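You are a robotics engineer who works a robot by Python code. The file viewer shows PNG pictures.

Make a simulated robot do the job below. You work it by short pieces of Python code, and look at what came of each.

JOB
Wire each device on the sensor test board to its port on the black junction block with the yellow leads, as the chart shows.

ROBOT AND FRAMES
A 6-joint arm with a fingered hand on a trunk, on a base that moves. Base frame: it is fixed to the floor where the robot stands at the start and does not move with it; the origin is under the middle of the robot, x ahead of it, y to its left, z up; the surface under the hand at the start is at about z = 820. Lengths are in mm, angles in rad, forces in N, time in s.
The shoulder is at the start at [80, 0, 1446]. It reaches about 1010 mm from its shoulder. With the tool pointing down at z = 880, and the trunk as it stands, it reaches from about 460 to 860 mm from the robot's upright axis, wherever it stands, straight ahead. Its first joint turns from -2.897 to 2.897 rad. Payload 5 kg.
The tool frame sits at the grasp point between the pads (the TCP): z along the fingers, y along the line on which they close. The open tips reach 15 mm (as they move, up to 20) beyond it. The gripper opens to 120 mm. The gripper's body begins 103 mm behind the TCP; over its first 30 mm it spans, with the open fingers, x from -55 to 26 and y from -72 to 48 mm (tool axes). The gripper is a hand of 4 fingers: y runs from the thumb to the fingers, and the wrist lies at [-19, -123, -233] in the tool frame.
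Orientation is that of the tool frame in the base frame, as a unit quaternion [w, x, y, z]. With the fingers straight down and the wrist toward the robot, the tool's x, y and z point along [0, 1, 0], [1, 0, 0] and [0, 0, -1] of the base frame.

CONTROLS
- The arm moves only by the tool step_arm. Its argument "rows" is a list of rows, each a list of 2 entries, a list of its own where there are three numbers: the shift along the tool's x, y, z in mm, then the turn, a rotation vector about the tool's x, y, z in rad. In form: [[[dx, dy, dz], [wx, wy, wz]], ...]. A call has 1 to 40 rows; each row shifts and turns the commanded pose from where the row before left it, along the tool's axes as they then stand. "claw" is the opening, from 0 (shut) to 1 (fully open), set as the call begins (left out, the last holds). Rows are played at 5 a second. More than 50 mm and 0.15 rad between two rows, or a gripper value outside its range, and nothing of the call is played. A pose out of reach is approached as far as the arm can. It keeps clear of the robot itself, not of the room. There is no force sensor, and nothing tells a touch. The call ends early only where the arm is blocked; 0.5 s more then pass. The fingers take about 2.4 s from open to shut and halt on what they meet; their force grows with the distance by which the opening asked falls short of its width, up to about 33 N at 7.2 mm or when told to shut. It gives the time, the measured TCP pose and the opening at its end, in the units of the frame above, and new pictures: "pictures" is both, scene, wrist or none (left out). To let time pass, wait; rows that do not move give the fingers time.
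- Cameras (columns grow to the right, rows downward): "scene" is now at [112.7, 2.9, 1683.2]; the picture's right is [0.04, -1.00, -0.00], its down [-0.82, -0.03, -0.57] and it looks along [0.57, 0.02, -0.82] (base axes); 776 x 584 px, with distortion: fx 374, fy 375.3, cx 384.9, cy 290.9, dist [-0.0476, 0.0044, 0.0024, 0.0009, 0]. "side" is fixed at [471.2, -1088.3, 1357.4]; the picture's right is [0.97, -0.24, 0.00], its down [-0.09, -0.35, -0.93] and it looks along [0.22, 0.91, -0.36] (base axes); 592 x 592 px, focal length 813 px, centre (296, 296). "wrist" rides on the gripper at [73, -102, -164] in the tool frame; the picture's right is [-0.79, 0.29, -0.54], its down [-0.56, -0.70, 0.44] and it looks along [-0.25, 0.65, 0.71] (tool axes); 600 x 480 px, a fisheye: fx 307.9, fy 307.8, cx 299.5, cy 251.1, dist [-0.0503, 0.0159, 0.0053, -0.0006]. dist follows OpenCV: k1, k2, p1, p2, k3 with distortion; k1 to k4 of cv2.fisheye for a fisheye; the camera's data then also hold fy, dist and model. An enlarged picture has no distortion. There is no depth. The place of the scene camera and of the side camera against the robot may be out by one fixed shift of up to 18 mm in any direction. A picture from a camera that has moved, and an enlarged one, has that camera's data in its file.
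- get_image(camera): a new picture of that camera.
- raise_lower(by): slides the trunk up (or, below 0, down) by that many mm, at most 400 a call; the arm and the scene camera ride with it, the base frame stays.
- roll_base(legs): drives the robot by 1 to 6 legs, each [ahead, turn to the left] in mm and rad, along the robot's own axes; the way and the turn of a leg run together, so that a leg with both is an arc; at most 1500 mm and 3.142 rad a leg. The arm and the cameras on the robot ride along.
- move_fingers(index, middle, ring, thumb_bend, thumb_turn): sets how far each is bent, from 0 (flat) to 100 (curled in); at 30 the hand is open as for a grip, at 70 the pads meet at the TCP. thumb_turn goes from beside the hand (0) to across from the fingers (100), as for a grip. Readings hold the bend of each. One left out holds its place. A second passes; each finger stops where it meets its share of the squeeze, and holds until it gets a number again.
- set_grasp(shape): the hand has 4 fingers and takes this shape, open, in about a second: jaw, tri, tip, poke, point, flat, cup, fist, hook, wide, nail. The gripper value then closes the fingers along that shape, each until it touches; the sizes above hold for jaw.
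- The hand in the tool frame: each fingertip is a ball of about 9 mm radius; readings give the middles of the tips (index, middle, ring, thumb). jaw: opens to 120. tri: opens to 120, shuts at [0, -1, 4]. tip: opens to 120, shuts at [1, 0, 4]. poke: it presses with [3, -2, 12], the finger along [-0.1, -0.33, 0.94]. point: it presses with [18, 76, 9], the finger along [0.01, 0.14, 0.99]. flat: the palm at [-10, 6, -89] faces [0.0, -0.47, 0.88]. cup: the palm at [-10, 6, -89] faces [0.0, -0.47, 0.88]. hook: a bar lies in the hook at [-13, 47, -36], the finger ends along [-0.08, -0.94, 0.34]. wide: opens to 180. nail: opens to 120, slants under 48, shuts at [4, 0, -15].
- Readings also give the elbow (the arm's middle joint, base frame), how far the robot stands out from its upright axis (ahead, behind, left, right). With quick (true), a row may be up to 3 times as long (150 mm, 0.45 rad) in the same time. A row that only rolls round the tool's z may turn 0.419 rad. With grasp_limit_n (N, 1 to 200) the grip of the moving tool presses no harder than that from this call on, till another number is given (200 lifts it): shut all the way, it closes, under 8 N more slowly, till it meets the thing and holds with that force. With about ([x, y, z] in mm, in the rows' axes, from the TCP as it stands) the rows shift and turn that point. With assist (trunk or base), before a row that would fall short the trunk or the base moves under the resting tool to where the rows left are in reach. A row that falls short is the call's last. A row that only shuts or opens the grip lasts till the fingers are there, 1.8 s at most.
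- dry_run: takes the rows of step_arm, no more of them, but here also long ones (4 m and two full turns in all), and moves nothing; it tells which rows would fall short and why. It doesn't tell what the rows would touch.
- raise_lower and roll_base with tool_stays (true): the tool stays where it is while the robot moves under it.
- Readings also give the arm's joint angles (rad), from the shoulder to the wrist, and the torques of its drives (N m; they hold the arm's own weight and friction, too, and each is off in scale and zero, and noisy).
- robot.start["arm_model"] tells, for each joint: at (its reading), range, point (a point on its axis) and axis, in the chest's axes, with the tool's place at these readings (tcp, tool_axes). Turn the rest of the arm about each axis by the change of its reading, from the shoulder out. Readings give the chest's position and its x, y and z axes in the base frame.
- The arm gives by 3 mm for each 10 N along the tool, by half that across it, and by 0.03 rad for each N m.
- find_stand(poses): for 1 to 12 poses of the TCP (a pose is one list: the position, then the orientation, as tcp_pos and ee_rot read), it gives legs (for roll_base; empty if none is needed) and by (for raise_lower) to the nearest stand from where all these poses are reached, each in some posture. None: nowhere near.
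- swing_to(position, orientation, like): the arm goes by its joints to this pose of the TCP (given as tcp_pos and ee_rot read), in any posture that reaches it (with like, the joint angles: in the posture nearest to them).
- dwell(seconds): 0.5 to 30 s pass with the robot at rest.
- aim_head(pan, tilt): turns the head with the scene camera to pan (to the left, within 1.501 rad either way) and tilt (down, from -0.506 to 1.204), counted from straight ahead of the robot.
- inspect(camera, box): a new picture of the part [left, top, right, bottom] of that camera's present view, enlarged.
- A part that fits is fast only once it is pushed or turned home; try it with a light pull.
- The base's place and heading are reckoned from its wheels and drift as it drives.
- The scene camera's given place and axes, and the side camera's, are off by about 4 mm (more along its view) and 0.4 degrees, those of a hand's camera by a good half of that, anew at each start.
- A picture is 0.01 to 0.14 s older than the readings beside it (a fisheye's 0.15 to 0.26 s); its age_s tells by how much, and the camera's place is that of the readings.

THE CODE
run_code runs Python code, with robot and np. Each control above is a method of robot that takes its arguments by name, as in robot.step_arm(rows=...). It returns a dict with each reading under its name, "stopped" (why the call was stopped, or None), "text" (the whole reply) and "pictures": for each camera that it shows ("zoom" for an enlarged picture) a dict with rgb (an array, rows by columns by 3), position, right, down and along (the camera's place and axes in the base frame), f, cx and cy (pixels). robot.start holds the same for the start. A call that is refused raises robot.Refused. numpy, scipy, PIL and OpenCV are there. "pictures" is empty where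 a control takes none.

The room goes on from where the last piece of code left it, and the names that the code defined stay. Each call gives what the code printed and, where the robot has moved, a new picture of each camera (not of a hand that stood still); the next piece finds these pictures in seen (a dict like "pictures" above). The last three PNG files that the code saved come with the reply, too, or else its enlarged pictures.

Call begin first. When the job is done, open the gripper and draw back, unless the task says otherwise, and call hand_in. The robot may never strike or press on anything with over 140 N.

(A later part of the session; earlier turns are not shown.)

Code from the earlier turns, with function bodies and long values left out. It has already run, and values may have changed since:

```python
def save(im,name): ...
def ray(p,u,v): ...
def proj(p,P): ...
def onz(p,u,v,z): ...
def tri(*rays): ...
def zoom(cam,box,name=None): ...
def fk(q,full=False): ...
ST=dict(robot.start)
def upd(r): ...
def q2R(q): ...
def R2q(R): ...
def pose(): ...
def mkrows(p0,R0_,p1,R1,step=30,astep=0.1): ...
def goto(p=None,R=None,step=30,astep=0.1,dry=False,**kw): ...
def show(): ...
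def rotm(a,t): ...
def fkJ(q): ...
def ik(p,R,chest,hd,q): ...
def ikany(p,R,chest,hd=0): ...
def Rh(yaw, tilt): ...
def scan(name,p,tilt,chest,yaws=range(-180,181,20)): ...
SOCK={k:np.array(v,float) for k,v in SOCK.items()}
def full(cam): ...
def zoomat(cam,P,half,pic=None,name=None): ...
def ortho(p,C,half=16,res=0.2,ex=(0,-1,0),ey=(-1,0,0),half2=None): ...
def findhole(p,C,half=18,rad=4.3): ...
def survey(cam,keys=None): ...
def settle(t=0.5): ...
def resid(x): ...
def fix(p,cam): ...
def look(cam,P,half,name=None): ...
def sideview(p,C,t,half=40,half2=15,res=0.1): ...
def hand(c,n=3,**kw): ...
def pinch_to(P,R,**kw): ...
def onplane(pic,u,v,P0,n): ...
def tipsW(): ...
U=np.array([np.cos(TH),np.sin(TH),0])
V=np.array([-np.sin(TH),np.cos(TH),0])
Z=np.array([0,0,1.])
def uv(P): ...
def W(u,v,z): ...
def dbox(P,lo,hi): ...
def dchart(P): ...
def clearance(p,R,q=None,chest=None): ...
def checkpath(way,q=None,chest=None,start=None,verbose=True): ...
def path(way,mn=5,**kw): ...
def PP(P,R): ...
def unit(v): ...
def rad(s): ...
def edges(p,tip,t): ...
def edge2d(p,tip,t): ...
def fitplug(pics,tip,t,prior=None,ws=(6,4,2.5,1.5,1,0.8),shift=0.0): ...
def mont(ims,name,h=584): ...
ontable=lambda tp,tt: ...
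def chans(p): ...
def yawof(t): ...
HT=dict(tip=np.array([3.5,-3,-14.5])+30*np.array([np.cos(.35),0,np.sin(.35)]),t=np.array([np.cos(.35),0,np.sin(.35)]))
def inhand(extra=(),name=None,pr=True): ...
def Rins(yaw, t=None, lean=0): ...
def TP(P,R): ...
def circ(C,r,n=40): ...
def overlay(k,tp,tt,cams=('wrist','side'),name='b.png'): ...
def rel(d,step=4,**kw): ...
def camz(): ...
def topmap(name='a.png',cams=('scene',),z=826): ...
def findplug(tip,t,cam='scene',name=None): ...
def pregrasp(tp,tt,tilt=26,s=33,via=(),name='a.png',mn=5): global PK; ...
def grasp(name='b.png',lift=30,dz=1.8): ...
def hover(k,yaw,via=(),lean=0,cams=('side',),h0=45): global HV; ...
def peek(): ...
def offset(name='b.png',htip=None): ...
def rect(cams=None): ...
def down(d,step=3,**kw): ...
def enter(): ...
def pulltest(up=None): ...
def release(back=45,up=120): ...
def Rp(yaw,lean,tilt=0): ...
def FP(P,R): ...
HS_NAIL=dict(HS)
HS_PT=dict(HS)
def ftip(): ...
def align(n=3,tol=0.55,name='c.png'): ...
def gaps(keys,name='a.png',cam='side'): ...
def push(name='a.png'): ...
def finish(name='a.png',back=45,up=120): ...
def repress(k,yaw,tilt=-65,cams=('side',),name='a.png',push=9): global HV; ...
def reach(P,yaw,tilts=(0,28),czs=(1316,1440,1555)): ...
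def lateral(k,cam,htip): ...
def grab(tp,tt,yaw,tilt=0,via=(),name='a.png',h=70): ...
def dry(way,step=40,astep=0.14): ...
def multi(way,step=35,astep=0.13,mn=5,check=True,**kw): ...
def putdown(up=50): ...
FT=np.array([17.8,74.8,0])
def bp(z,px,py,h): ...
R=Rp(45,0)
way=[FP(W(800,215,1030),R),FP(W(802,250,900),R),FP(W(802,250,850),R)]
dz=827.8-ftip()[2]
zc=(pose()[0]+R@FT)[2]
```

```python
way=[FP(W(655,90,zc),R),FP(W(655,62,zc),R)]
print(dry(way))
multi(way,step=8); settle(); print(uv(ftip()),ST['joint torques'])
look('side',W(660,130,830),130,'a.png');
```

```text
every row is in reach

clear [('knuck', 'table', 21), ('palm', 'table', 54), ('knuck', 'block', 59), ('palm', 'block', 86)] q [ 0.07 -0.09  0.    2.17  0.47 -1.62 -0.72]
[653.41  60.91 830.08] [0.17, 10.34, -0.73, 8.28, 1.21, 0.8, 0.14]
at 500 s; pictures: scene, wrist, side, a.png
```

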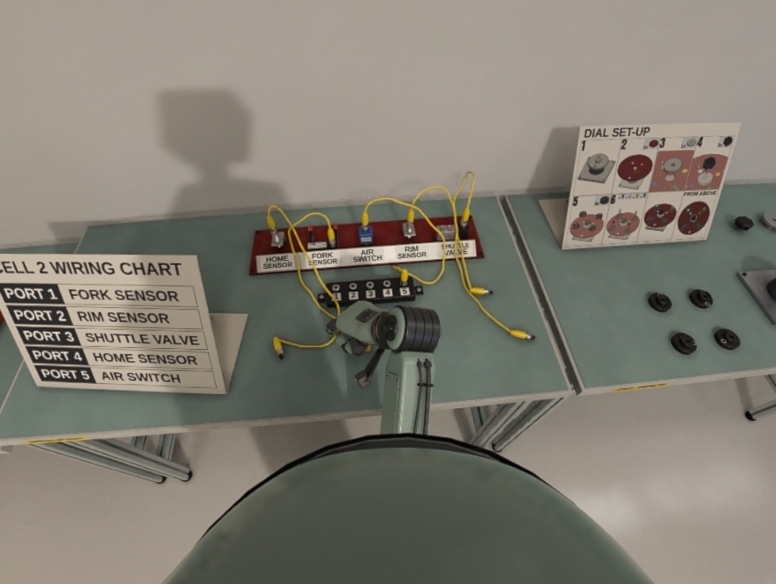

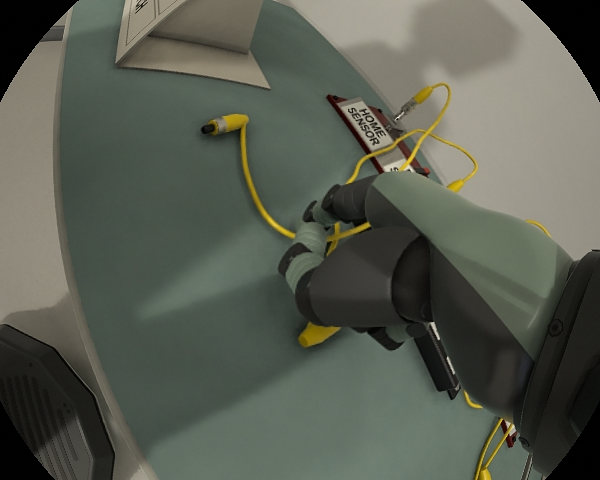

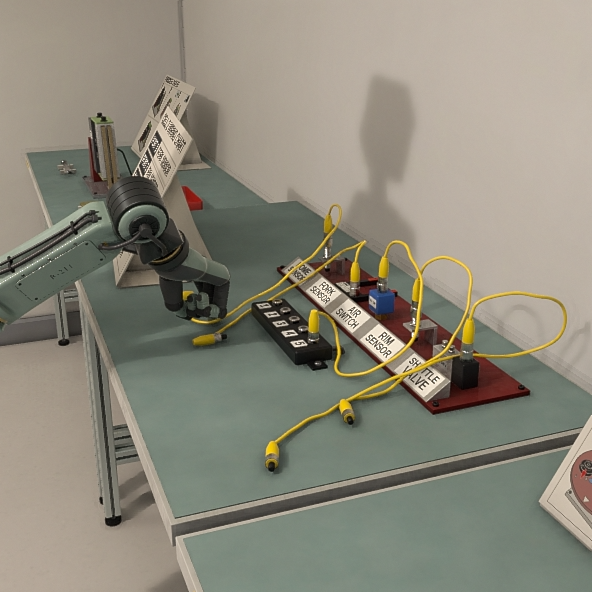

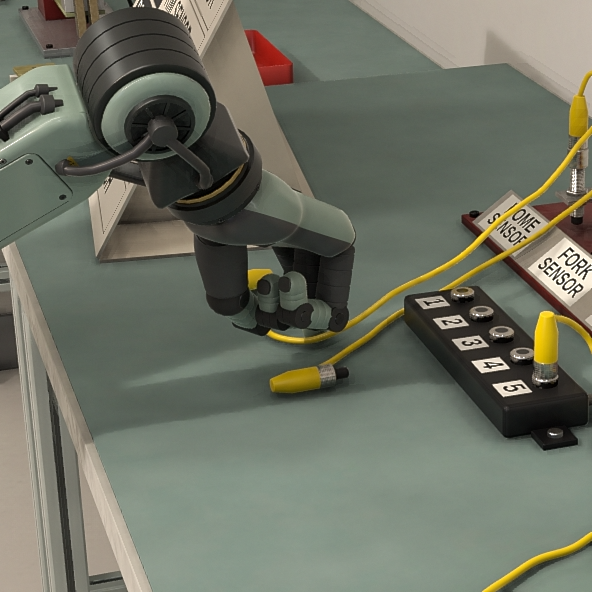

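```python
multi([FP(W(668,95,zc),R),FP(W(672,105,870),R)],step=8)
multi([FP(W(672,105,960),R),FP(W(700,-20,1080),R)],step=30); settle()
topmap('a.png')
tp,tt,_=findplug(W(605,178,827.5),unit(-U-0.1*V),'side','b.png')
```

```text
clear [('knuck', 'table', 21), ('knuck', 'block', 46), ('palm', 'table', 54), ('knuck', 's1', 78)] q [-0.07 -0.01  0.    2.22  0.41 -1.68 -0.56]
IK FAIL toward [ 656.8    1.2 1080. ] 0.125 [-0.07  0.15  0.    2.36  0.44 -1.96 -0.43]
Traceback (most recent call last):
  File "code105", line 2, in <module>
    multi([FP(W(672,105,960),R),FP(W(700,-20,1080),R)],step=30); settle()
    ~~~~~^^^^^^^^^^^^^^^^^^^^^^^^^^^^^^^^^^^^^^^^^^^^^^^^^^^^^^
  File "code82", line 14, in multi
    if c<mn: raise RuntimeError('clearance %.1f'%c)
             ^^^^^^^^^^^^^^^^^^^^^^^^^^^^^^^^^^^^^^
RuntimeError: clearance -999.0
at 503 s; pictures: scene, wrist, side
```

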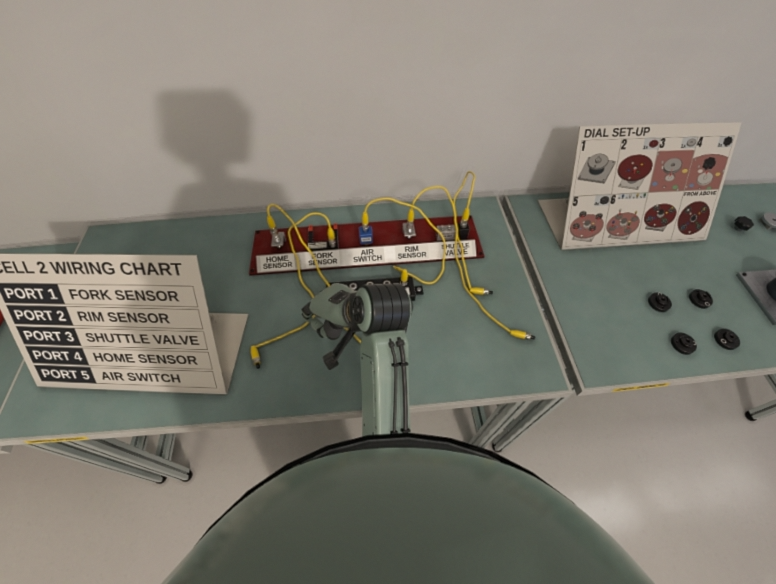

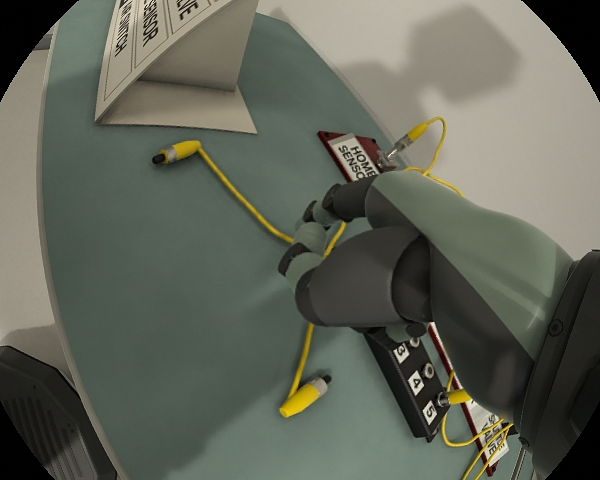

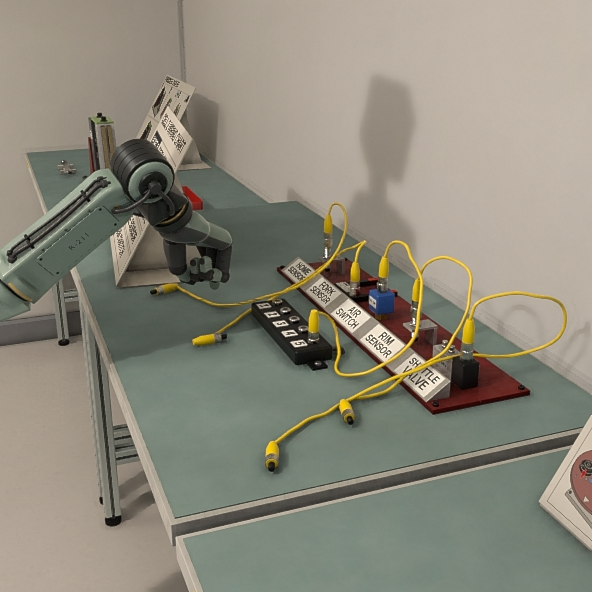

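```python
upd(robot.dwell(seconds=2))
tp,tt,_=findplug(W(590,218,827.5),unit(-U-0.2*V),'side','a.png')
tp2,tt2,_=findplug(tp,tt,'wrist','b.png')
print(uv(tp2-54*tt2))
z=look('wrist',W(690,150,830),170,'c.png')
```

```text
plug side tip uv [587.43 218.57 827.8 ] yaw -243.7 [79]
plug wrist tip uv [585.44 216.31 827.79] yaw -244.5 [75]
[636.67 233.39 827.73]
at 505 s; pictures: scene, wrist, side, a.png, b.png, c.png
```

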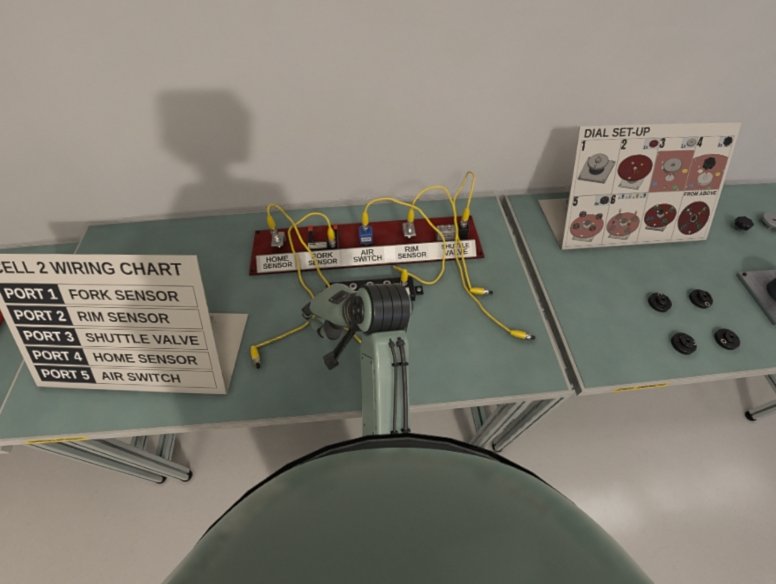

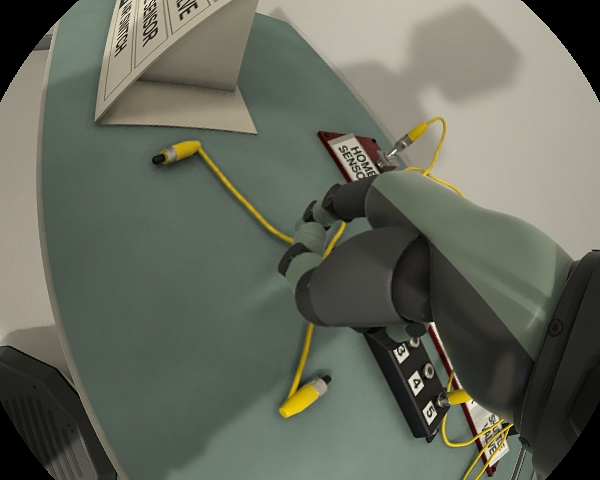

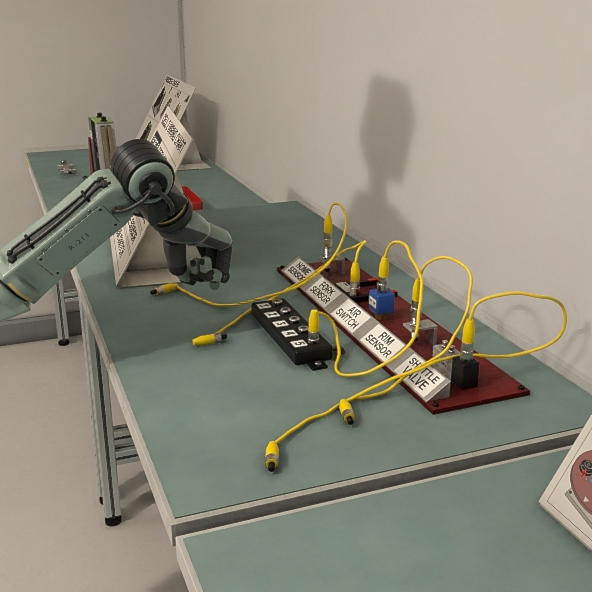

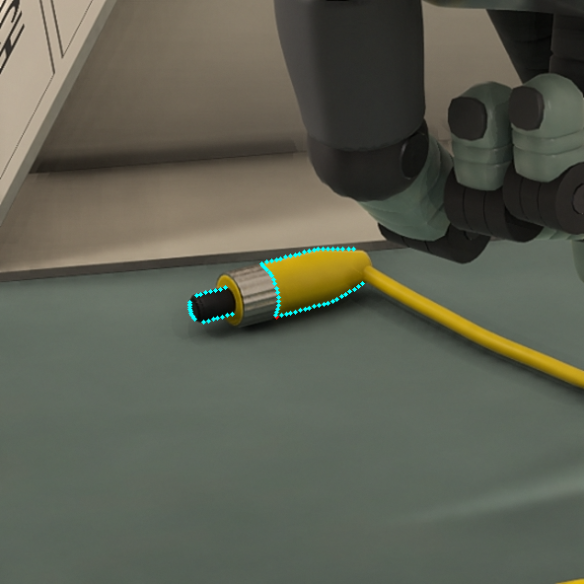

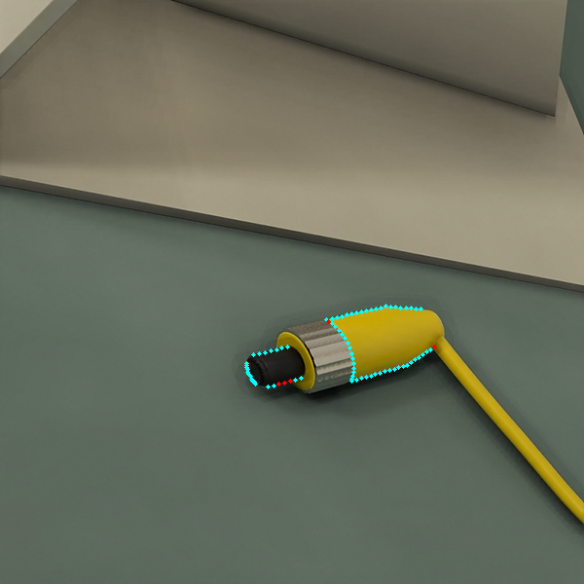

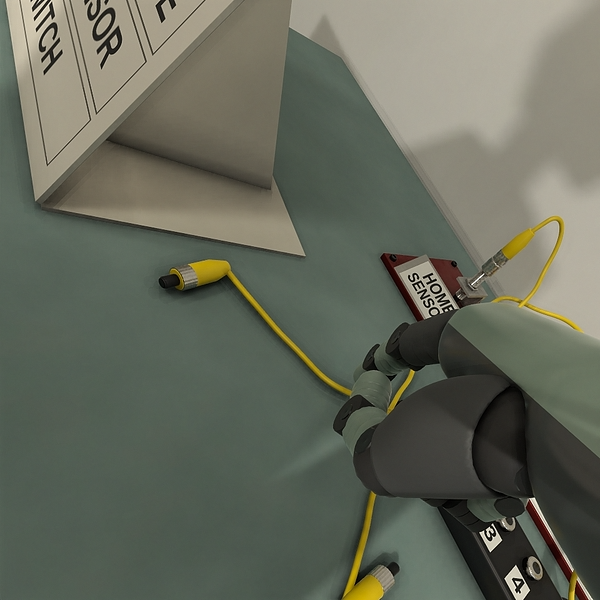

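```python
for yw in (7,30,55): reach(W(602,203,828),yw,tilts=(26,),czs=(1340,1440,1550))
piv=uv(tp2-15*tt2)[:2]; print(piv)
def arc(piv,r,a0,a1,R,z,da=15):
    n=int(abs(a1-a0)/da)+1
    return [FP(W(piv[0]+r*np.cos(np.radians(a)),piv[1]+r*np.sin(np.radians(a)),z),R) for a in np.linspace(a0,a1,n+1)]
for yaw in (45,60,75):
  for cz in (1340,1420,1500):
    R=Rp(yaw,0); A=arc(piv,30,63,-57,R,829)
    way=[FP(W(650,170,880),R),(A[0][0]+45*Z,R)]+A
    print(yaw,cz,end=' '); checkpath(way,chest=[132,0,cz])
```

```text
yaw 7 tilt 26: | 1340 [ 0.1 -1.2  0.6] | 1440 [ 0.1 -0.9  0.5] | 1550 [ 0.2 -0.5  0.4]
yaw 30 tilt 26: | 1340 [ 0.5 -1.3  0. ] | 1440 [ 0.5 -1.1 -0.1] | 1550 [ 0.7 -0.8 -0.4]
yaw 55 tilt 26: | 1340 [ 0.7 -1.6 -0.4] | 1440 [ 0.7 -1.4 -0.6] | 1550 [ 0.8 -1.1 -0.9]
[599.67 221.06]
45 1340 clear [('knuck', 'chart', 9), ('knuck', 'table', 21), ('palm', 'chart', 35), ('palm', 'table', 54)] q [-0.38 -0.18  0.    2.25  0.24 -1.47 -0.35]
45 1420 clear [('knuck', 'chart', 9), ('knuck', 'table', 21), ('palm', 'chart', 35), ('palm', 'table', 54)] q [-0.38 -0.23  0.    2.06  0.25 -1.23 -0.42]
45 1500 clear [('knuck', 'chart', 9), ('knuck', 'table', 21), ('palm', 'chart', 35), ('palm', 'table', 54)] q [-0.38 -0.24  0.    1.83  0.29 -1.   -0.49]
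60 1340 clear [('knuck', 'chart', 9), ('knuck', 'table', 21), ('palm', 'chart', 40), ('palm', 'table', 54)] q [-0.26 -0.09  0.    2.16  0.44 -1.59 -0.67]
60 1420 clear [('knuck', 'chart', 9), ('knuck', 'table', 21), ('palm', 'chart', 40), ('palm', 'table', 54)] q [-0.26 -0.14  0.    1.97  0.45 -1.37 -0.78]
60 1500 clear [('knuck', 'chart', 9), ('knuck', 'table', 21), ('palm', 'chart', 40), ('palm', 'table', 54)] q [-0.26 -0.15  0.    1.75  0.49 -1.16 -0.89]
75 1340 clear [('knuck', 'chart', 9), ('knuck', 'table', 21), ('palm', 'chart', 41), ('palm', 'table', 54)] q [-0.2   0.03  0.    2.04  0.58 -1.72 -0.93]
75 1420 clear [('knuck', 'chart', 9), ('knuck', 'table', 21), ('palm', 'chart', 41), ('palm', 'table', 54)] q [-0.2  -0.03  0.    1.86  0.57 -1.52 -1.05]
75 1500 clear [('knuck', 'chart', 9), ('knuck', 'table', 21), ('palm', 'chart', 41), ('palm', 'table', 54)] q [-0.2  -0.03  0.    1.63  0.59 -1.32 -1.18]
at 505 s; pictures: none, as the robot has not moved
```

```python
R=Rp(60,0); A=arc(piv,30,63,-57,R,829.5)
way=[FP(W(650,170,880),R),(A[0][0]+40*Z,R)]
print(dry(way+A))
multi(way,step=20); settle(); print(uv(ftip()))
multi(A[:1],step=8); settle(); print(uv(ftip()),ST['joint torques'])
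ims=[look('wrist',W(610,220,828),70)['rgb']]
multi(A[1:6],step=6); settle(); print(uv(ftip()))
ims.append(look('wrist',W(610,220,828),70)['rgb']); ims.append(look('side',W(610,220,828),70)['rgb'])
mont(ims,'a.png',500)
```

```text
every row is in reach

clear [('knuck', 'chart', 9), ('palm', 'chart', 41), ('knuck', 'table', 62), ('knuck', 'block', 71)] q [-0.42 -0.02  0.    2.23  0.37 -1.66 -0.5 ]
[611.71 246.81 868.21]
clear [('knuck', 'chart', 9), ('knuck', 'table', 22), ('palm', 'chart', 40), ('palm', 'table', 54)] q [-0.42 -0.07  0.    2.15  0.36 -1.54 -0.54]
[612.83 248.87 830.35] [0.16, 10.48, -0.58, 8.63, 0.98, 1.08, 0.04]
clear [('knuck', 'chart', 12), ('knuck', 'table', 22), ('palm', 'chart', 43), ('palm', 'table', 54)] q [-0.32 -0.04  0.    2.12  0.41 -1.57 -0.62]
[627.59 220.4  830.86]
at 512 s; pictures: scene, wrist, side, a.png
```

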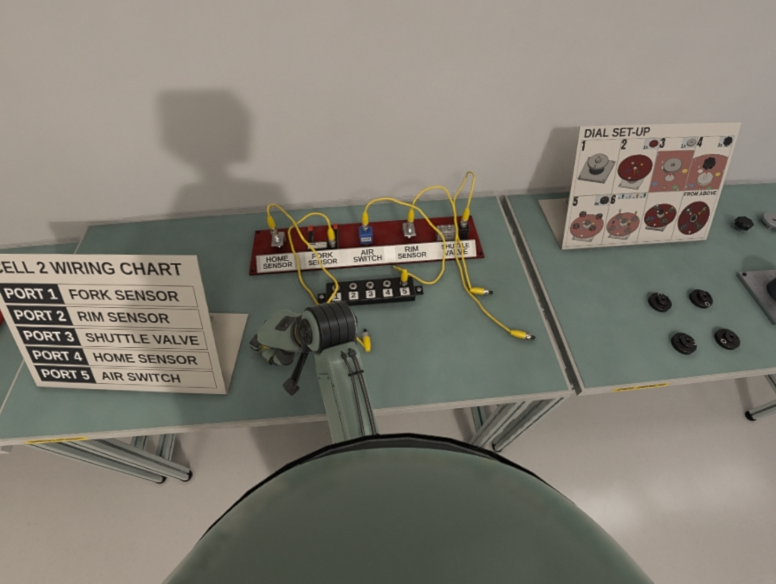

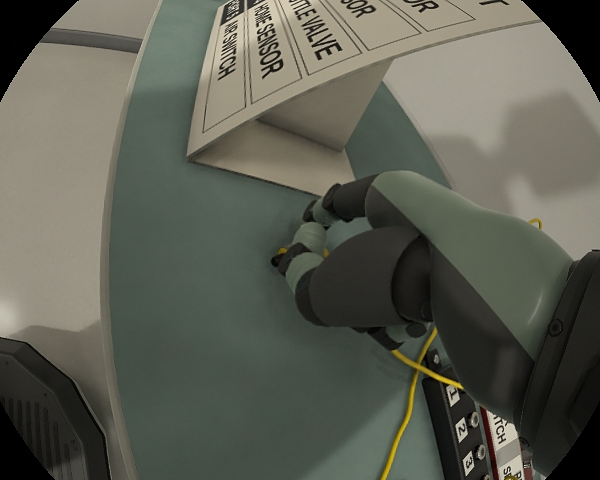

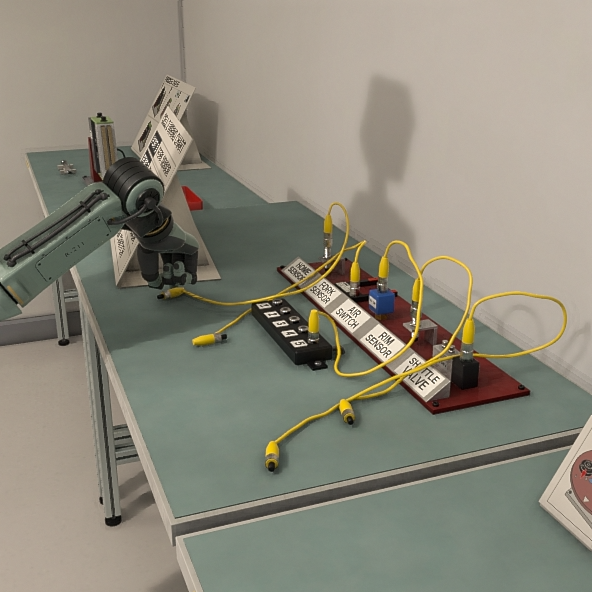

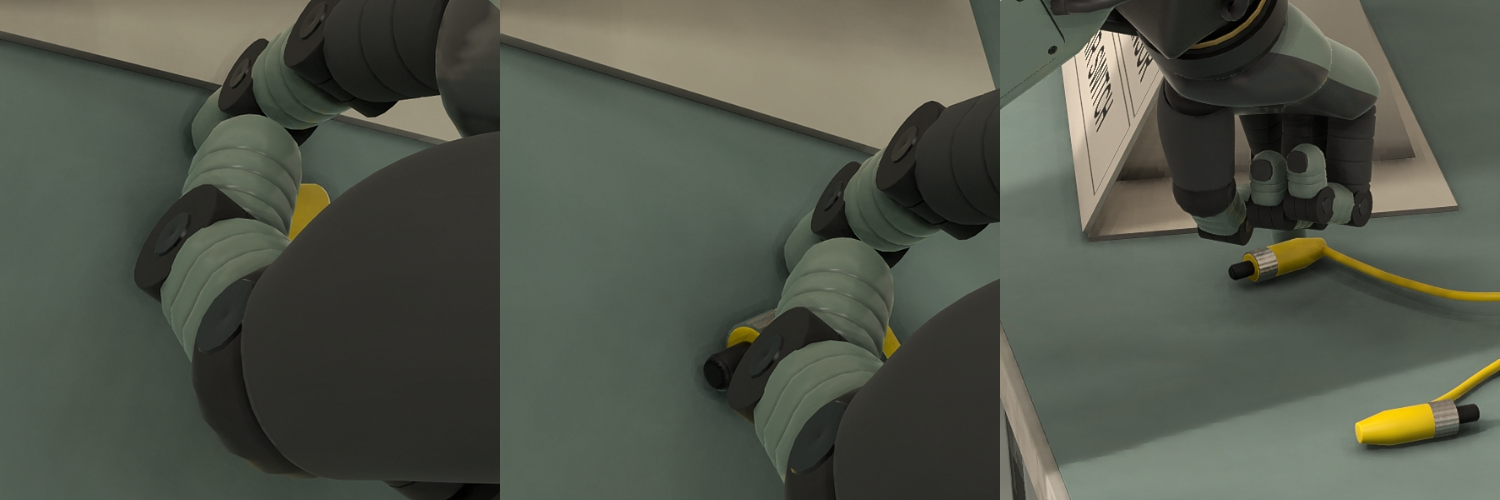

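```python
tp,tt,_=findplug(W(592,190,827.5),unit(-U-0.33*V),'side','a.png'); print(uv(tp-54*tt))
for yw in (80,100,115): reach(W(620,110,828),yw,tilts=(0,26,),czs=(1340,1440,1550))
for yw in (-65,-80): reach(W(620,110,828),yw,tilts=(0,),czs=(1340,1440,1550))
print(ST['trunk travel left (down, up)'],[j['range'] for j in robot.start['arm_model']['joints']] if 'joints' in robot.start['arm_model'] else robot.start['arm_model'])
```

```text
plug side tip uv [594.12 190.69 827.8 ] yaw -239.7 [80]
[643.74 211.99 827.74]
yaw 80 tilt 0: | 1340 [ 0.6 -1.7 -1.1] | 1440 [ 0.6 -1.5 -1.2] | 1550 [ 0.7 -1.2 -1.4]
yaw 80 tilt 26: | 1340 [ 0.8 -1.9 -0.9] | 1440 [ 0.8 -1.7 -1.1] | 1550 [ 0.7 -1.4 -1.4]
yaw 100 tilt 0: | 1340 [ 0.7 -1.9 -1.3] | 1440 [ 0.6 -1.7 -1.5] | 1550 [ 0.7 -1.4 -1.7]
yaw 100 tilt 26: | 1340  | 1440 [ 0.7 -1.9 -1.4] | 1550 
yaw 115 tilt 0: | 1340  | 1440 [ 0.6 -1.8 -1.7] | 1550 [ 0.6 -1.5 -1.9]
yaw 115 tilt 26: | 1340  | 1440 [ 0.6 -1.9 -1.6] | 1550 
yaw -65 tilt 0: | 1340  | 1440 [-0.6 -1.9  1.7] | 1550 [-0.6 -1.6  1.9]
yaw -80 tilt 0: | 1340  | 1440 [-0.6 -2.   2. ] | 1550 [-0.5 -1.7  2.2]
[-617.0, 223.0] {'at': [0.45815, 0.26669, 0.0, 2.14571, 0.27698, -1.80903, -0.3084], 'range': [[-2.86234, 2.86234], [-1.15192, 2.16421], [0.0, 0.0], [0.03491, 2.56563], [-2.86234, 2.86234], [-2.00713, 2.00713], [-3.00197, 3.00197]], 'point': [[79.9, 0.1, 105.1], [79.9, 0.1, 0.1], [108.8, -14.2, -117.7], [209.7, -63.9, -382.4], [300.5, -108.7, -327.1], [438.6, -176.8, -154.7], [480.7, -176.9, -210.6]], 'axis': [[0.0001, -0.0001, -1.0], [-0.4423, -0.8969, 0.0], [0.0, 0.0, 0.0], [-0.4423, -0.8969, 0.0], [0.5975, -0.2946, 0.7458], [-0.2425, -0.9529, -0.1821], [0.6017, -0.0005, -0.7987]], 'slides': [False, False, False, False, False, False, False], 'tcp': [561.5, -157.5, -387.8], 'tool_axes':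 [[0.0001, 1.0, -0.0005], [1.0, -0.0001, -0.0001], [-0.0001, -0.0005, -1.0]]}
at 512 s; pictures: a.png
```

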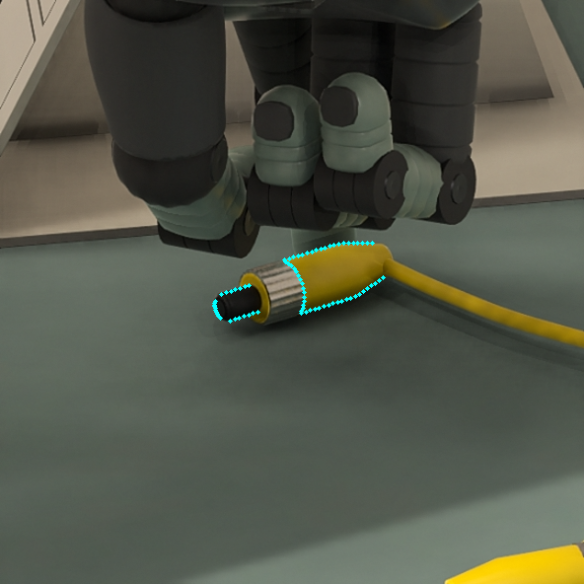

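```python
def n2(t): 
    d=-(uv(t)-uv(np.zeros(3)))[:2]; d/=np.linalg.norm(d); return d,np.array([-d[1],d[0]])
ims=[]
for i in range(4):
    d,n=n2(tt); rear=uv(tp-54*tt)[:2]
    a=rear-3*d+14*n; b=rear-4*d-4*n
    multi([FP(W(a[0],a[1],829),R),FP(W(b[0],b[1],829),R)],step=6); settle()
    g=tp+W(*(-15*n),0)-W(0,0,0)
    tp,tt,im=findplug(g,tt,'side'); ims+=im; print(' finger',uv(ftip()),'rear',uv(tp-54*tt))
mont(ims,'a.png',420)
```

```text
clear [('knuck', 'table', 21), ('knuck', 'chart', 30), ('palm', 'table', 54), ('palm', 'chart', 61)] q [-0.28 -0.02  0.    2.1   0.43 -1.58 -0.65]
plug side tip uv [598.57 177.56 827.8 ] yaw -242.6 [80]
 finger [643.42 205.27 827.19] rear [649.22 196.28 827.71]
clear [('knuck', 'table', 21), ('knuck', 'chart', 45), ('palm', 'table', 54), ('knuck', 'block', 72)] q [-0.23 -0.01  0.    2.09  0.45 -1.6  -0.69]
plug side tip uv [601.73 165.75 827.8 ] yaw -244.8 [80]
 finger [648.02 192.06 829.56] rear [653.05 182.54 827.72]
clear [('knuck', 'table', 21), ('palm', 'table', 54), ('knuck', 'chart', 58), ('knuck', 'block', 61)] q [-0.2  -0.01  0.    2.08  0.47 -1.61 -0.72]
plug side tip uv [605.26 151.51 827.79] yaw -246.2 [80]
 finger [650.58 177.09 827.36] rear [656.99 167.01 827.73]
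clear [('knuck', 'table', 21), ('knuck', 'block', 50), ('palm', 'table', 54), ('knuck', 'chart', 72)] q [-0.15 -0.    0.    2.08  0.49 -1.63 -0.76]
plug side tip uv [607.93 137.78 827.79] yaw -248.4 [80]
 finger [654.26 162.2  830.54] rear [660.22 151.28 827.74]
at 520 s; pictures: scene, wrist, side, a.png
```

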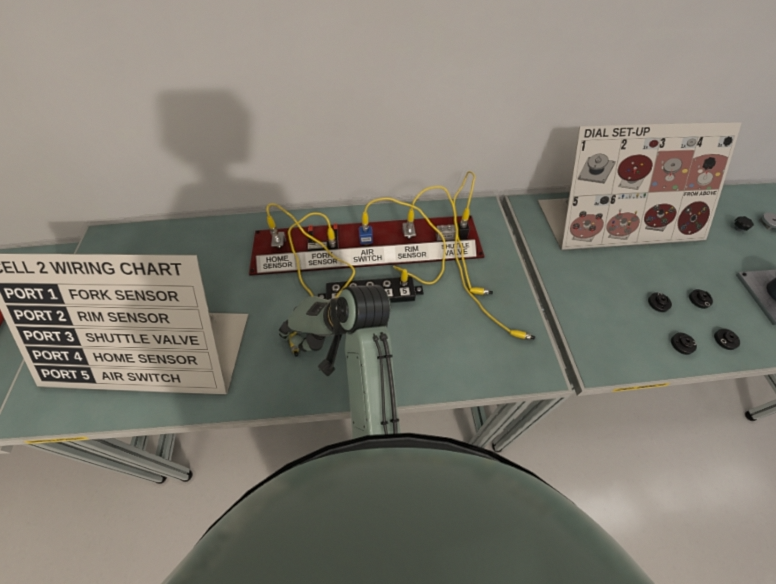

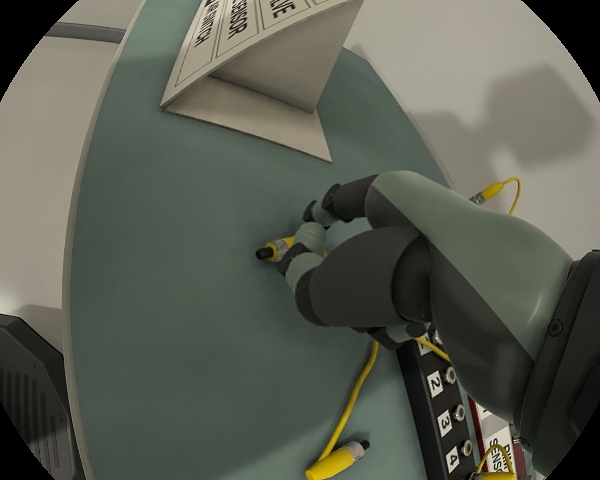

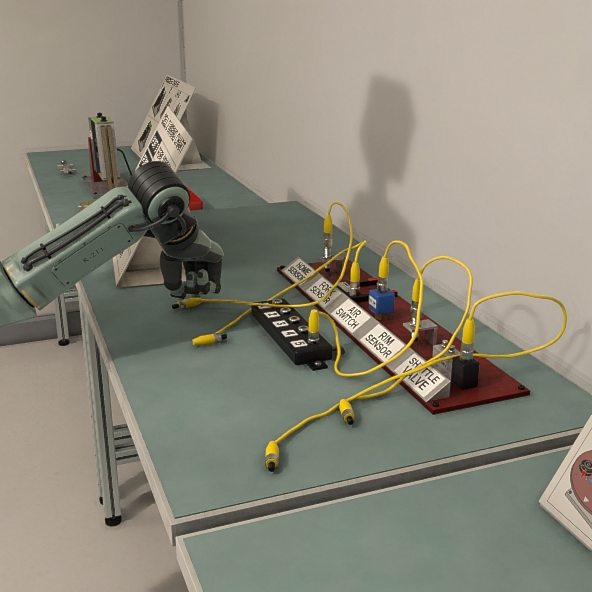

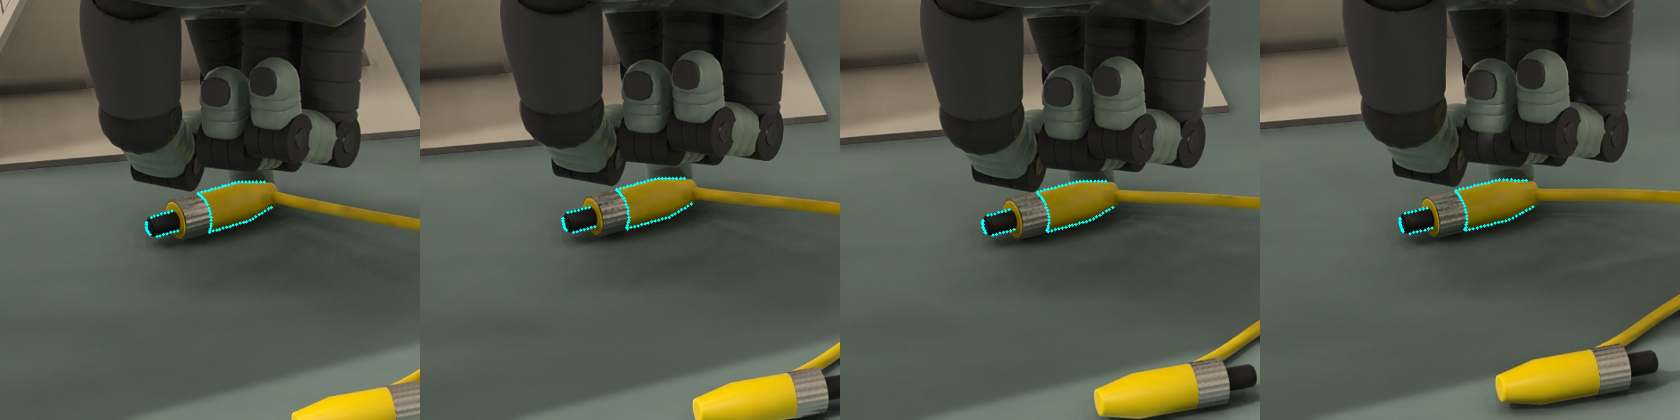

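```python
for i in range(2):
    d,n=n2(tt); rear=uv(tp-54*tt)[:2]
    a=rear-2*d+13*n; b=rear-2*d-4*n
    multi([FP(W(a[0],a[1],829),R),FP(W(b[0],b[1],829),R)],step=6); settle()
    g=tp+W(*(-15*n),0)-W(0,0,0)
    tp,tt,im=findplug(g,tt,'side'); print(' finger',uv(ftip()),'rear',uv(tp-54*tt))
upd(robot.dwell(seconds=3))
f=uv(ftip()); multi([FP(W(f[0]-1,f[1]+6,832),R),FP(W(f[0]-2,f[1]+10,900),R)],step=8); upd(robot.dwell(seconds=2))
look('side',W(680,110,830),120,'a.png');
```

```text
clear [('knuck', 'table', 21), ('knuck', 'block', 40), ('palm', 'table', 54), ('palm', 'block', 74)] q [-0.11  0.01  0.    2.06  0.51 -1.65 -0.79]
plug side tip uv [610.35 124.56 827.79] yaw -250.1 [77]
 finger [660.38 146.75 829.14] rear [663.   136.56 827.76]
clear [('knuck', 'table', 21), ('knuck', 'block', 36), ('palm', 'table', 54), ('knuck', 's1', 68)] q [-0.07  0.02  0.    2.05  0.53 -1.66 -0.82]
plug side tip uv [611.98 111.93 827.79] yaw -253.1 [75]
 finger [661.42 132.75 828.41] rear [665.2  121.07 827.79]
clear [('knuck', 'table', 24), ('knuck', 'block', 39), ('palm', 'table', 57), ('knuck', 's1', 72)] q [-0.1   0.1   0.    2.19  0.53 -1.84 -0.69]
at 531 s; pictures: scene, wrist, side, a.png
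```

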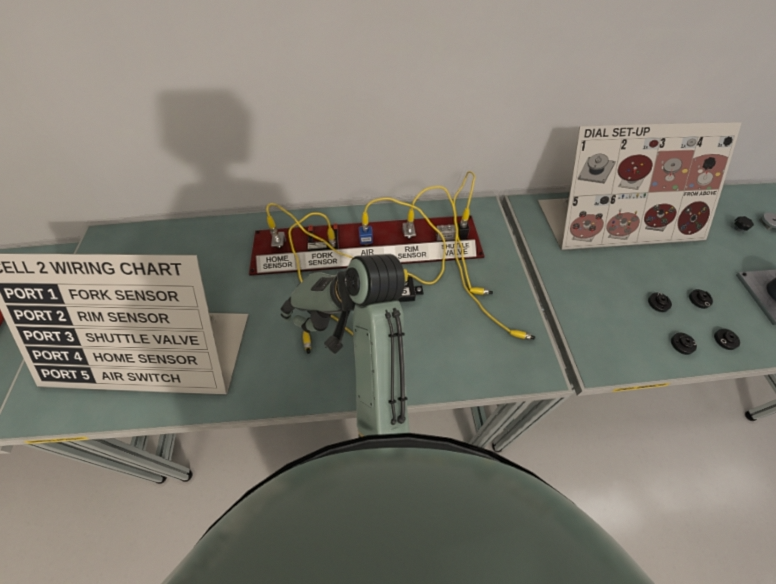

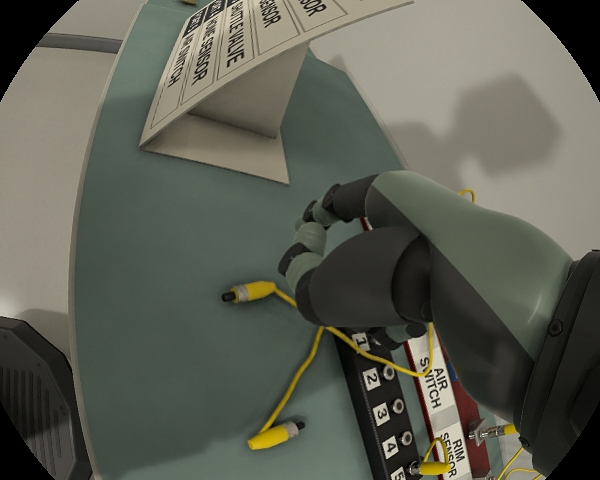

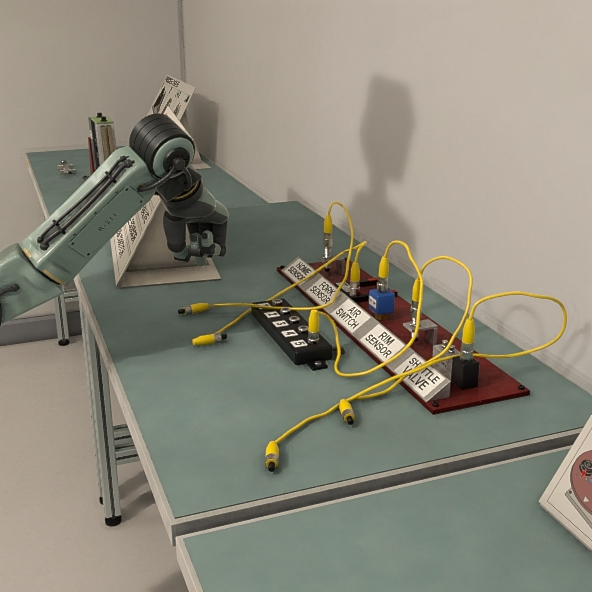

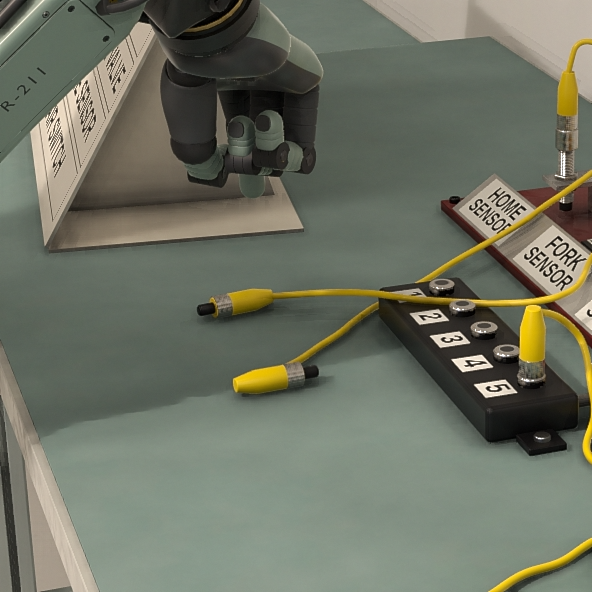

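```python
tp,tt,_=findplug(tp,tt,'side'); tp,tt,_=findplug(tp,tt,'wrist','a.png')
HS=HS_NAIL
G=tp-33*tt
for cz in (1420,1450,1480,1510,1540):
  for tl in (22,26):
    Rg=Rh(yawof(tt),tl); out=[]
    for h in (0,30,90):
        p,R_=PP(G+h*Z,Rg); q,o=clearance(p,R_,q=[0.1,0.3,0,1.5,0.7,-1.7,-1.5],chest=[132,0,cz])
        out.append(None if q is None else (q[[1,3,5]].round(2).tolist(),round(o[0][0]),o[0][1:]))
    print(cz,tl,out)
print(SOCK['4'],uv(SOCK['4']))
```

```text
plug side tip uv [611.95 112.19 827.79] yaw -253.1 [80]
plug wrist tip uv [610.33 111.04 827.79] yaw -253.9 [76]
1420 22 [([0.46, 1.07, -1.9], -1, ('knuck', 'table')), ([0.45, 1.17, -1.97], 29, ('knuck', 'table')), None]
1420 26 [([0.51, 0.96, -1.91], -4, ('knuck', 'table')), ([0.5, 1.08, -1.99], 26, ('knuck', 'table')), None]
1450 22 [([0.48, 0.94, -1.81], -1, ('knuck', 'table')), ([0.46, 1.07, -1.9], 29, ('knuck', 'table')), None]
1450 26 [([0.54, 0.82, -1.82], -4, ('knuck', 'table')), ([0.51, 0.96, -1.91], 26, ('knuck', 'table')), None]
1480 22 [([0.52, 0.78, -1.72], -1, ('knuck', 'table')), ([0.48, 0.94, -1.81], 29, ('knuck', 'table')), ([0.45, 1.17, -1.97], 76, ('palm', 'chart'))]
1480 26 [([0.6, 0.62, -1.7], -4, ('knuck', 'table')), ([0.54, 0.82, -1.82], 26, ('knuck', 'table')), ([0.5, 1.08, -1.99], 75, ('palm', 'chart'))]
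1510 22 [([0.59, 0.56, -1.59], -1, ('knuck', 'table')), ([0.52, 0.78, -1.72], 29, ('knuck', 'table')), ([0.46, 1.07, -1.9], 76, ('palm', 'chart'))]
1510 26 [None, ([0.6, 0.62, -1.7], 26, ('knuck', 'table')), ([0.51, 0.96, -1.91], 75, ('palm', 'chart'))]
1540 22 [None, ([0.59, 0.56, -1.59], 29, ('knuck', 'table')), ([0.48, 0.94, -1.81], 76, ('palm', 'chart'))]
1540 26 [None, None, ([0.54, 0.82, -1.82], 75, ('palm', 'chart'))]
[765.97  21.35 850.94] [762.73 -73.49 850.94]
at 531 s; pictures: a.png
```

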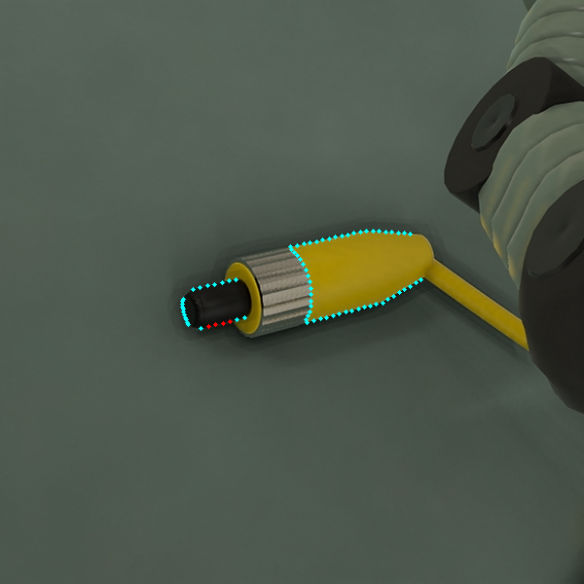

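```python
print(HT)
for cz in (1330,1380,1430,1480):
    for yw in (40,50,60):
        Ri=Rins(yw); out=[]
        for h in (60,-11):
            p,R_=TP(SOCK['4']+h*Z,Ri); q,o=clearance(p,R_,q=[0.1,0.1,0,1.9,0.5,-0.7,-1.0],chest=[132,0,cz])
            out.append(None if q is None else (q.round(2).tolist(),[(round(a),b,c) for a,b,c in o[:2]]))
        print(cz,yw,out[1],out[0] and out[0][0])
```

```text
{'tip': array([33.39, -6.52, -1.41]), 't': array([ 0.93, -0.06,  0.36])}
1330 40 ([-0.28, -0.08, 0.0, 1.9, -0.74, -0.67, -0.55], [(14, 'cam', 'table'), (17, 'knuck', 'block')]) [-0.28, -0.04, 0.0, 2.07, -0.6, -0.84, -0.74]
1330 50 ([-0.17, -0.12, 0.0, 1.94, -0.33, -0.53, -0.97], [(14, 'cam', 'table'), (16, 'knuck', 's5')]) [-0.17, -0.08, 0.0, 2.11, -0.24, -0.74, -1.07]
1330 60 ([-0.04, -0.14, 0.0, 1.95, 0.26, -0.52, -1.55], [(10, 'knuck', 's5'), (14, 'cam', 'table')]) [-0.04, -0.09, 0.0, 2.12, 0.19, -0.73, -1.47]
1380 40 ([-0.28, -0.09, 0.0, 1.76, -0.89, -0.57, -0.36], [(14, 'cam', 'table'), (17, 'knuck', 'block')]) [-0.28, -0.07, 0.0, 1.95, -0.7, -0.72, -0.61]
1380 50 ([-0.17, -0.13, 0.0, 1.8, -0.44, -0.39, -0.84], [(14, 'cam', 'table'), (16, 'knuck', 's5')]) [-0.17, -0.11, 0.0, 1.99, -0.3, -0.59, -1.0]
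1380 60 ([-0.04, -0.14, 0.0, 1.81, 0.35, -0.38, -1.65], [(10, 'knuck', 's5'), (14, 'cam', 'table')]) [-0.04, -0.13, 0.0, 2.01, 0.23, -0.58, -1.52]
1430 40 ([-0.28, -0.08, 0.0, 1.6, -1.1, -0.49, -0.12], [(14, 'cam', 'table'), (17, 'knuck', 'block')]) [-0.28, -0.09, 0.0, 1.82, -0.82, -0.61, -0.45]
1430 50 ([-0.17, -0.12, 0.0, 1.64, -0.66, -0.27, -0.61], [(14, 'cam', 'table'), (16, 'knuck', 's5')]) [-0.17, -0.13, 0.0, 1.86, -0.38, -0.45, -0.9]
1430 60 ([-0.04, -0.13, 0.0, 1.66, 0.54, -0.25, -1.85], [(10, 'knuck', 's5'), (14, 'cam', 'table')]) [-0.04, -0.14, 0.0, 1.87, 0.3, -0.44, -1.6]
1480 40 ([-0.28, -0.05, 0.0, 1.42, -1.39, -0.44, 0.2], [(14, 'cam', 'table'), (17, 'knuck', 'block')]) [-0.28, -0.08, 0.0, 1.67, -1.01, -0.52, -0.23]
1480 50 ([-0.17, -0.09, 0.0, 1.46, -1.2, -0.17, -0.06], [(14, 'cam', 'table'), (16, 'knuck', 's5')]) [-0.17, -0.12, 0.0, 1.71, -0.55, -0.32, -0.73]
1480 60 ([-0.04, -0.1, 0.0, 1.48, 1.1, -0.14, -2.43], [(10, 'knuck', 's5'), (14, 'cam', 'table')]) [-0.04, -0.14, 0.0, 1.72, 0.44, -0.3, -1.75]
at 531 s; pictures: none, as the robot has not moved
```

```python
upd(robot.raise_lower(by=1482-ST['chest position'][2])); upd(robot.set_grasp(shape='nail')); HS=HS_NAIL; hand(0.22,n=3); settle()
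print(ST['chest position'],uv(pose()[0]))
Rg=Rh(yawof(tt),25); G=tp-33*tt
way=[PP(G+110*Z,Rh(85,10)),PP(G+70*Z,Rg),PP(G+16*Z,Rg)]
print(dry(way+[PP(G,Rg)]))
multi(way); settle()
tp,tt,ims=findplug(tp,tt,'wrist','a.png'); PK=dict(tp=tp,tt=tt,tilt=25,s=33); print(ST['chest position'],ST['joint angles'])
```

```text
[131.0, -0.0, 1480.7] [ 627.67   70.06 1042.5 ]
every row is in reach

clear [('knuck', 'table', 13), ('palm', 'table', 48), ('palm', 'block', 49), ('knuck', 'block', 49)] q [-0.2   0.55  0.    0.76  0.62 -1.77 -1.53]
plug wrist tip uv [609.29 110.62 827.81] yaw -253.9 [50]
[130.6, -0.1, 1480.5] [-0.197, 0.559, 0.0, 0.754, 0.618, -1.766, -1.538]
at 541 s; pictures: scene, wrist, side, a.png
```

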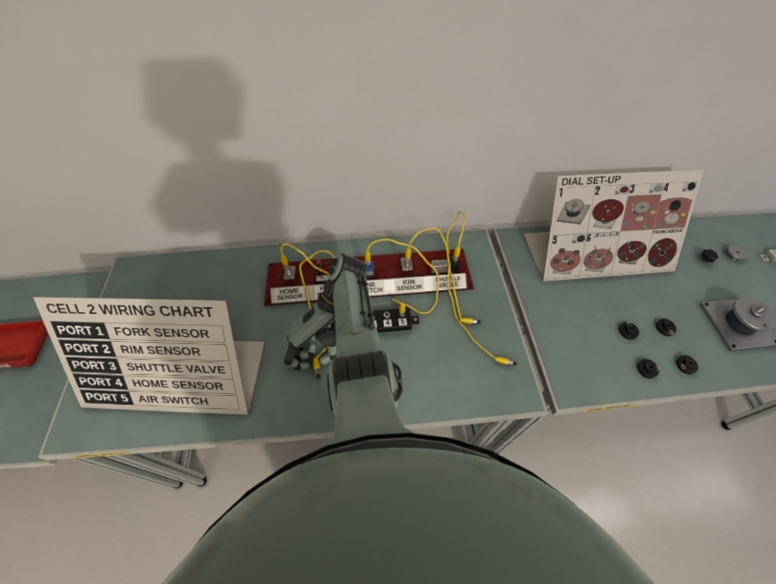

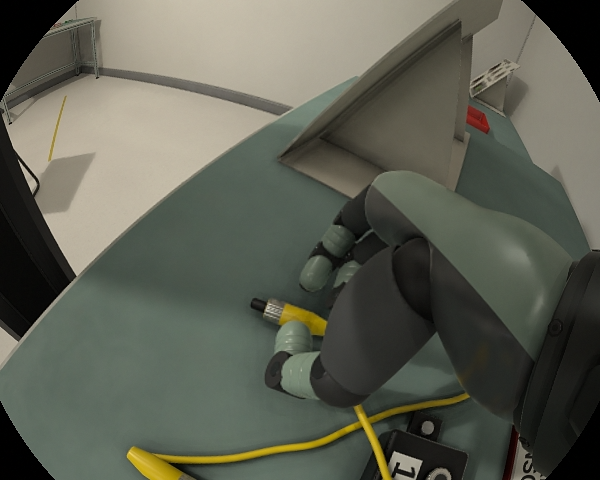

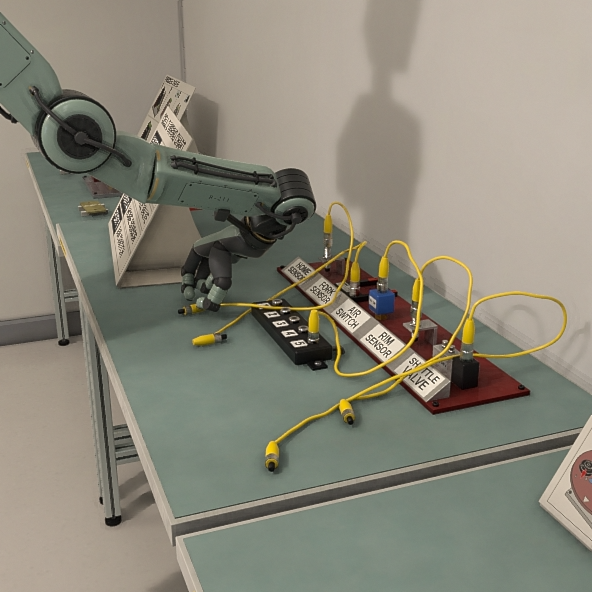

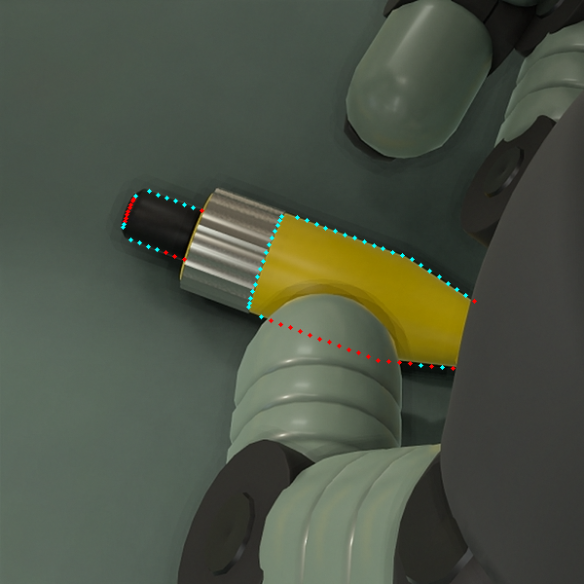

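```python
grasp()
```

```text
down: tips z 829.7 830.7 [[3.8, 22.8, -14.8], [-12.0, -4.4, -55.0], [-33.7, -7.8, -64.6], [2.9, -22.4, -16.2]] [-0.19, 21.76, -1.13, 5.8, 1.25, -0.51, -0.07]
shut: tips z 830.2 831.6 9.4
inhand tip [33.5  -5.09 -3.3 ] tilt xz 20.6 xy -5.5 s 32.0 t [-0.93 -0.37  0.08] [58] open 9.4
inhand tip [34.42 -5.38 -1.96] tilt xz 21.1 xy -5.7 s 32.9 t [-0.93 -0.37  0.07] [48] open 8.4
at 547 s; pictures: scene, wrist, side, b.png
```

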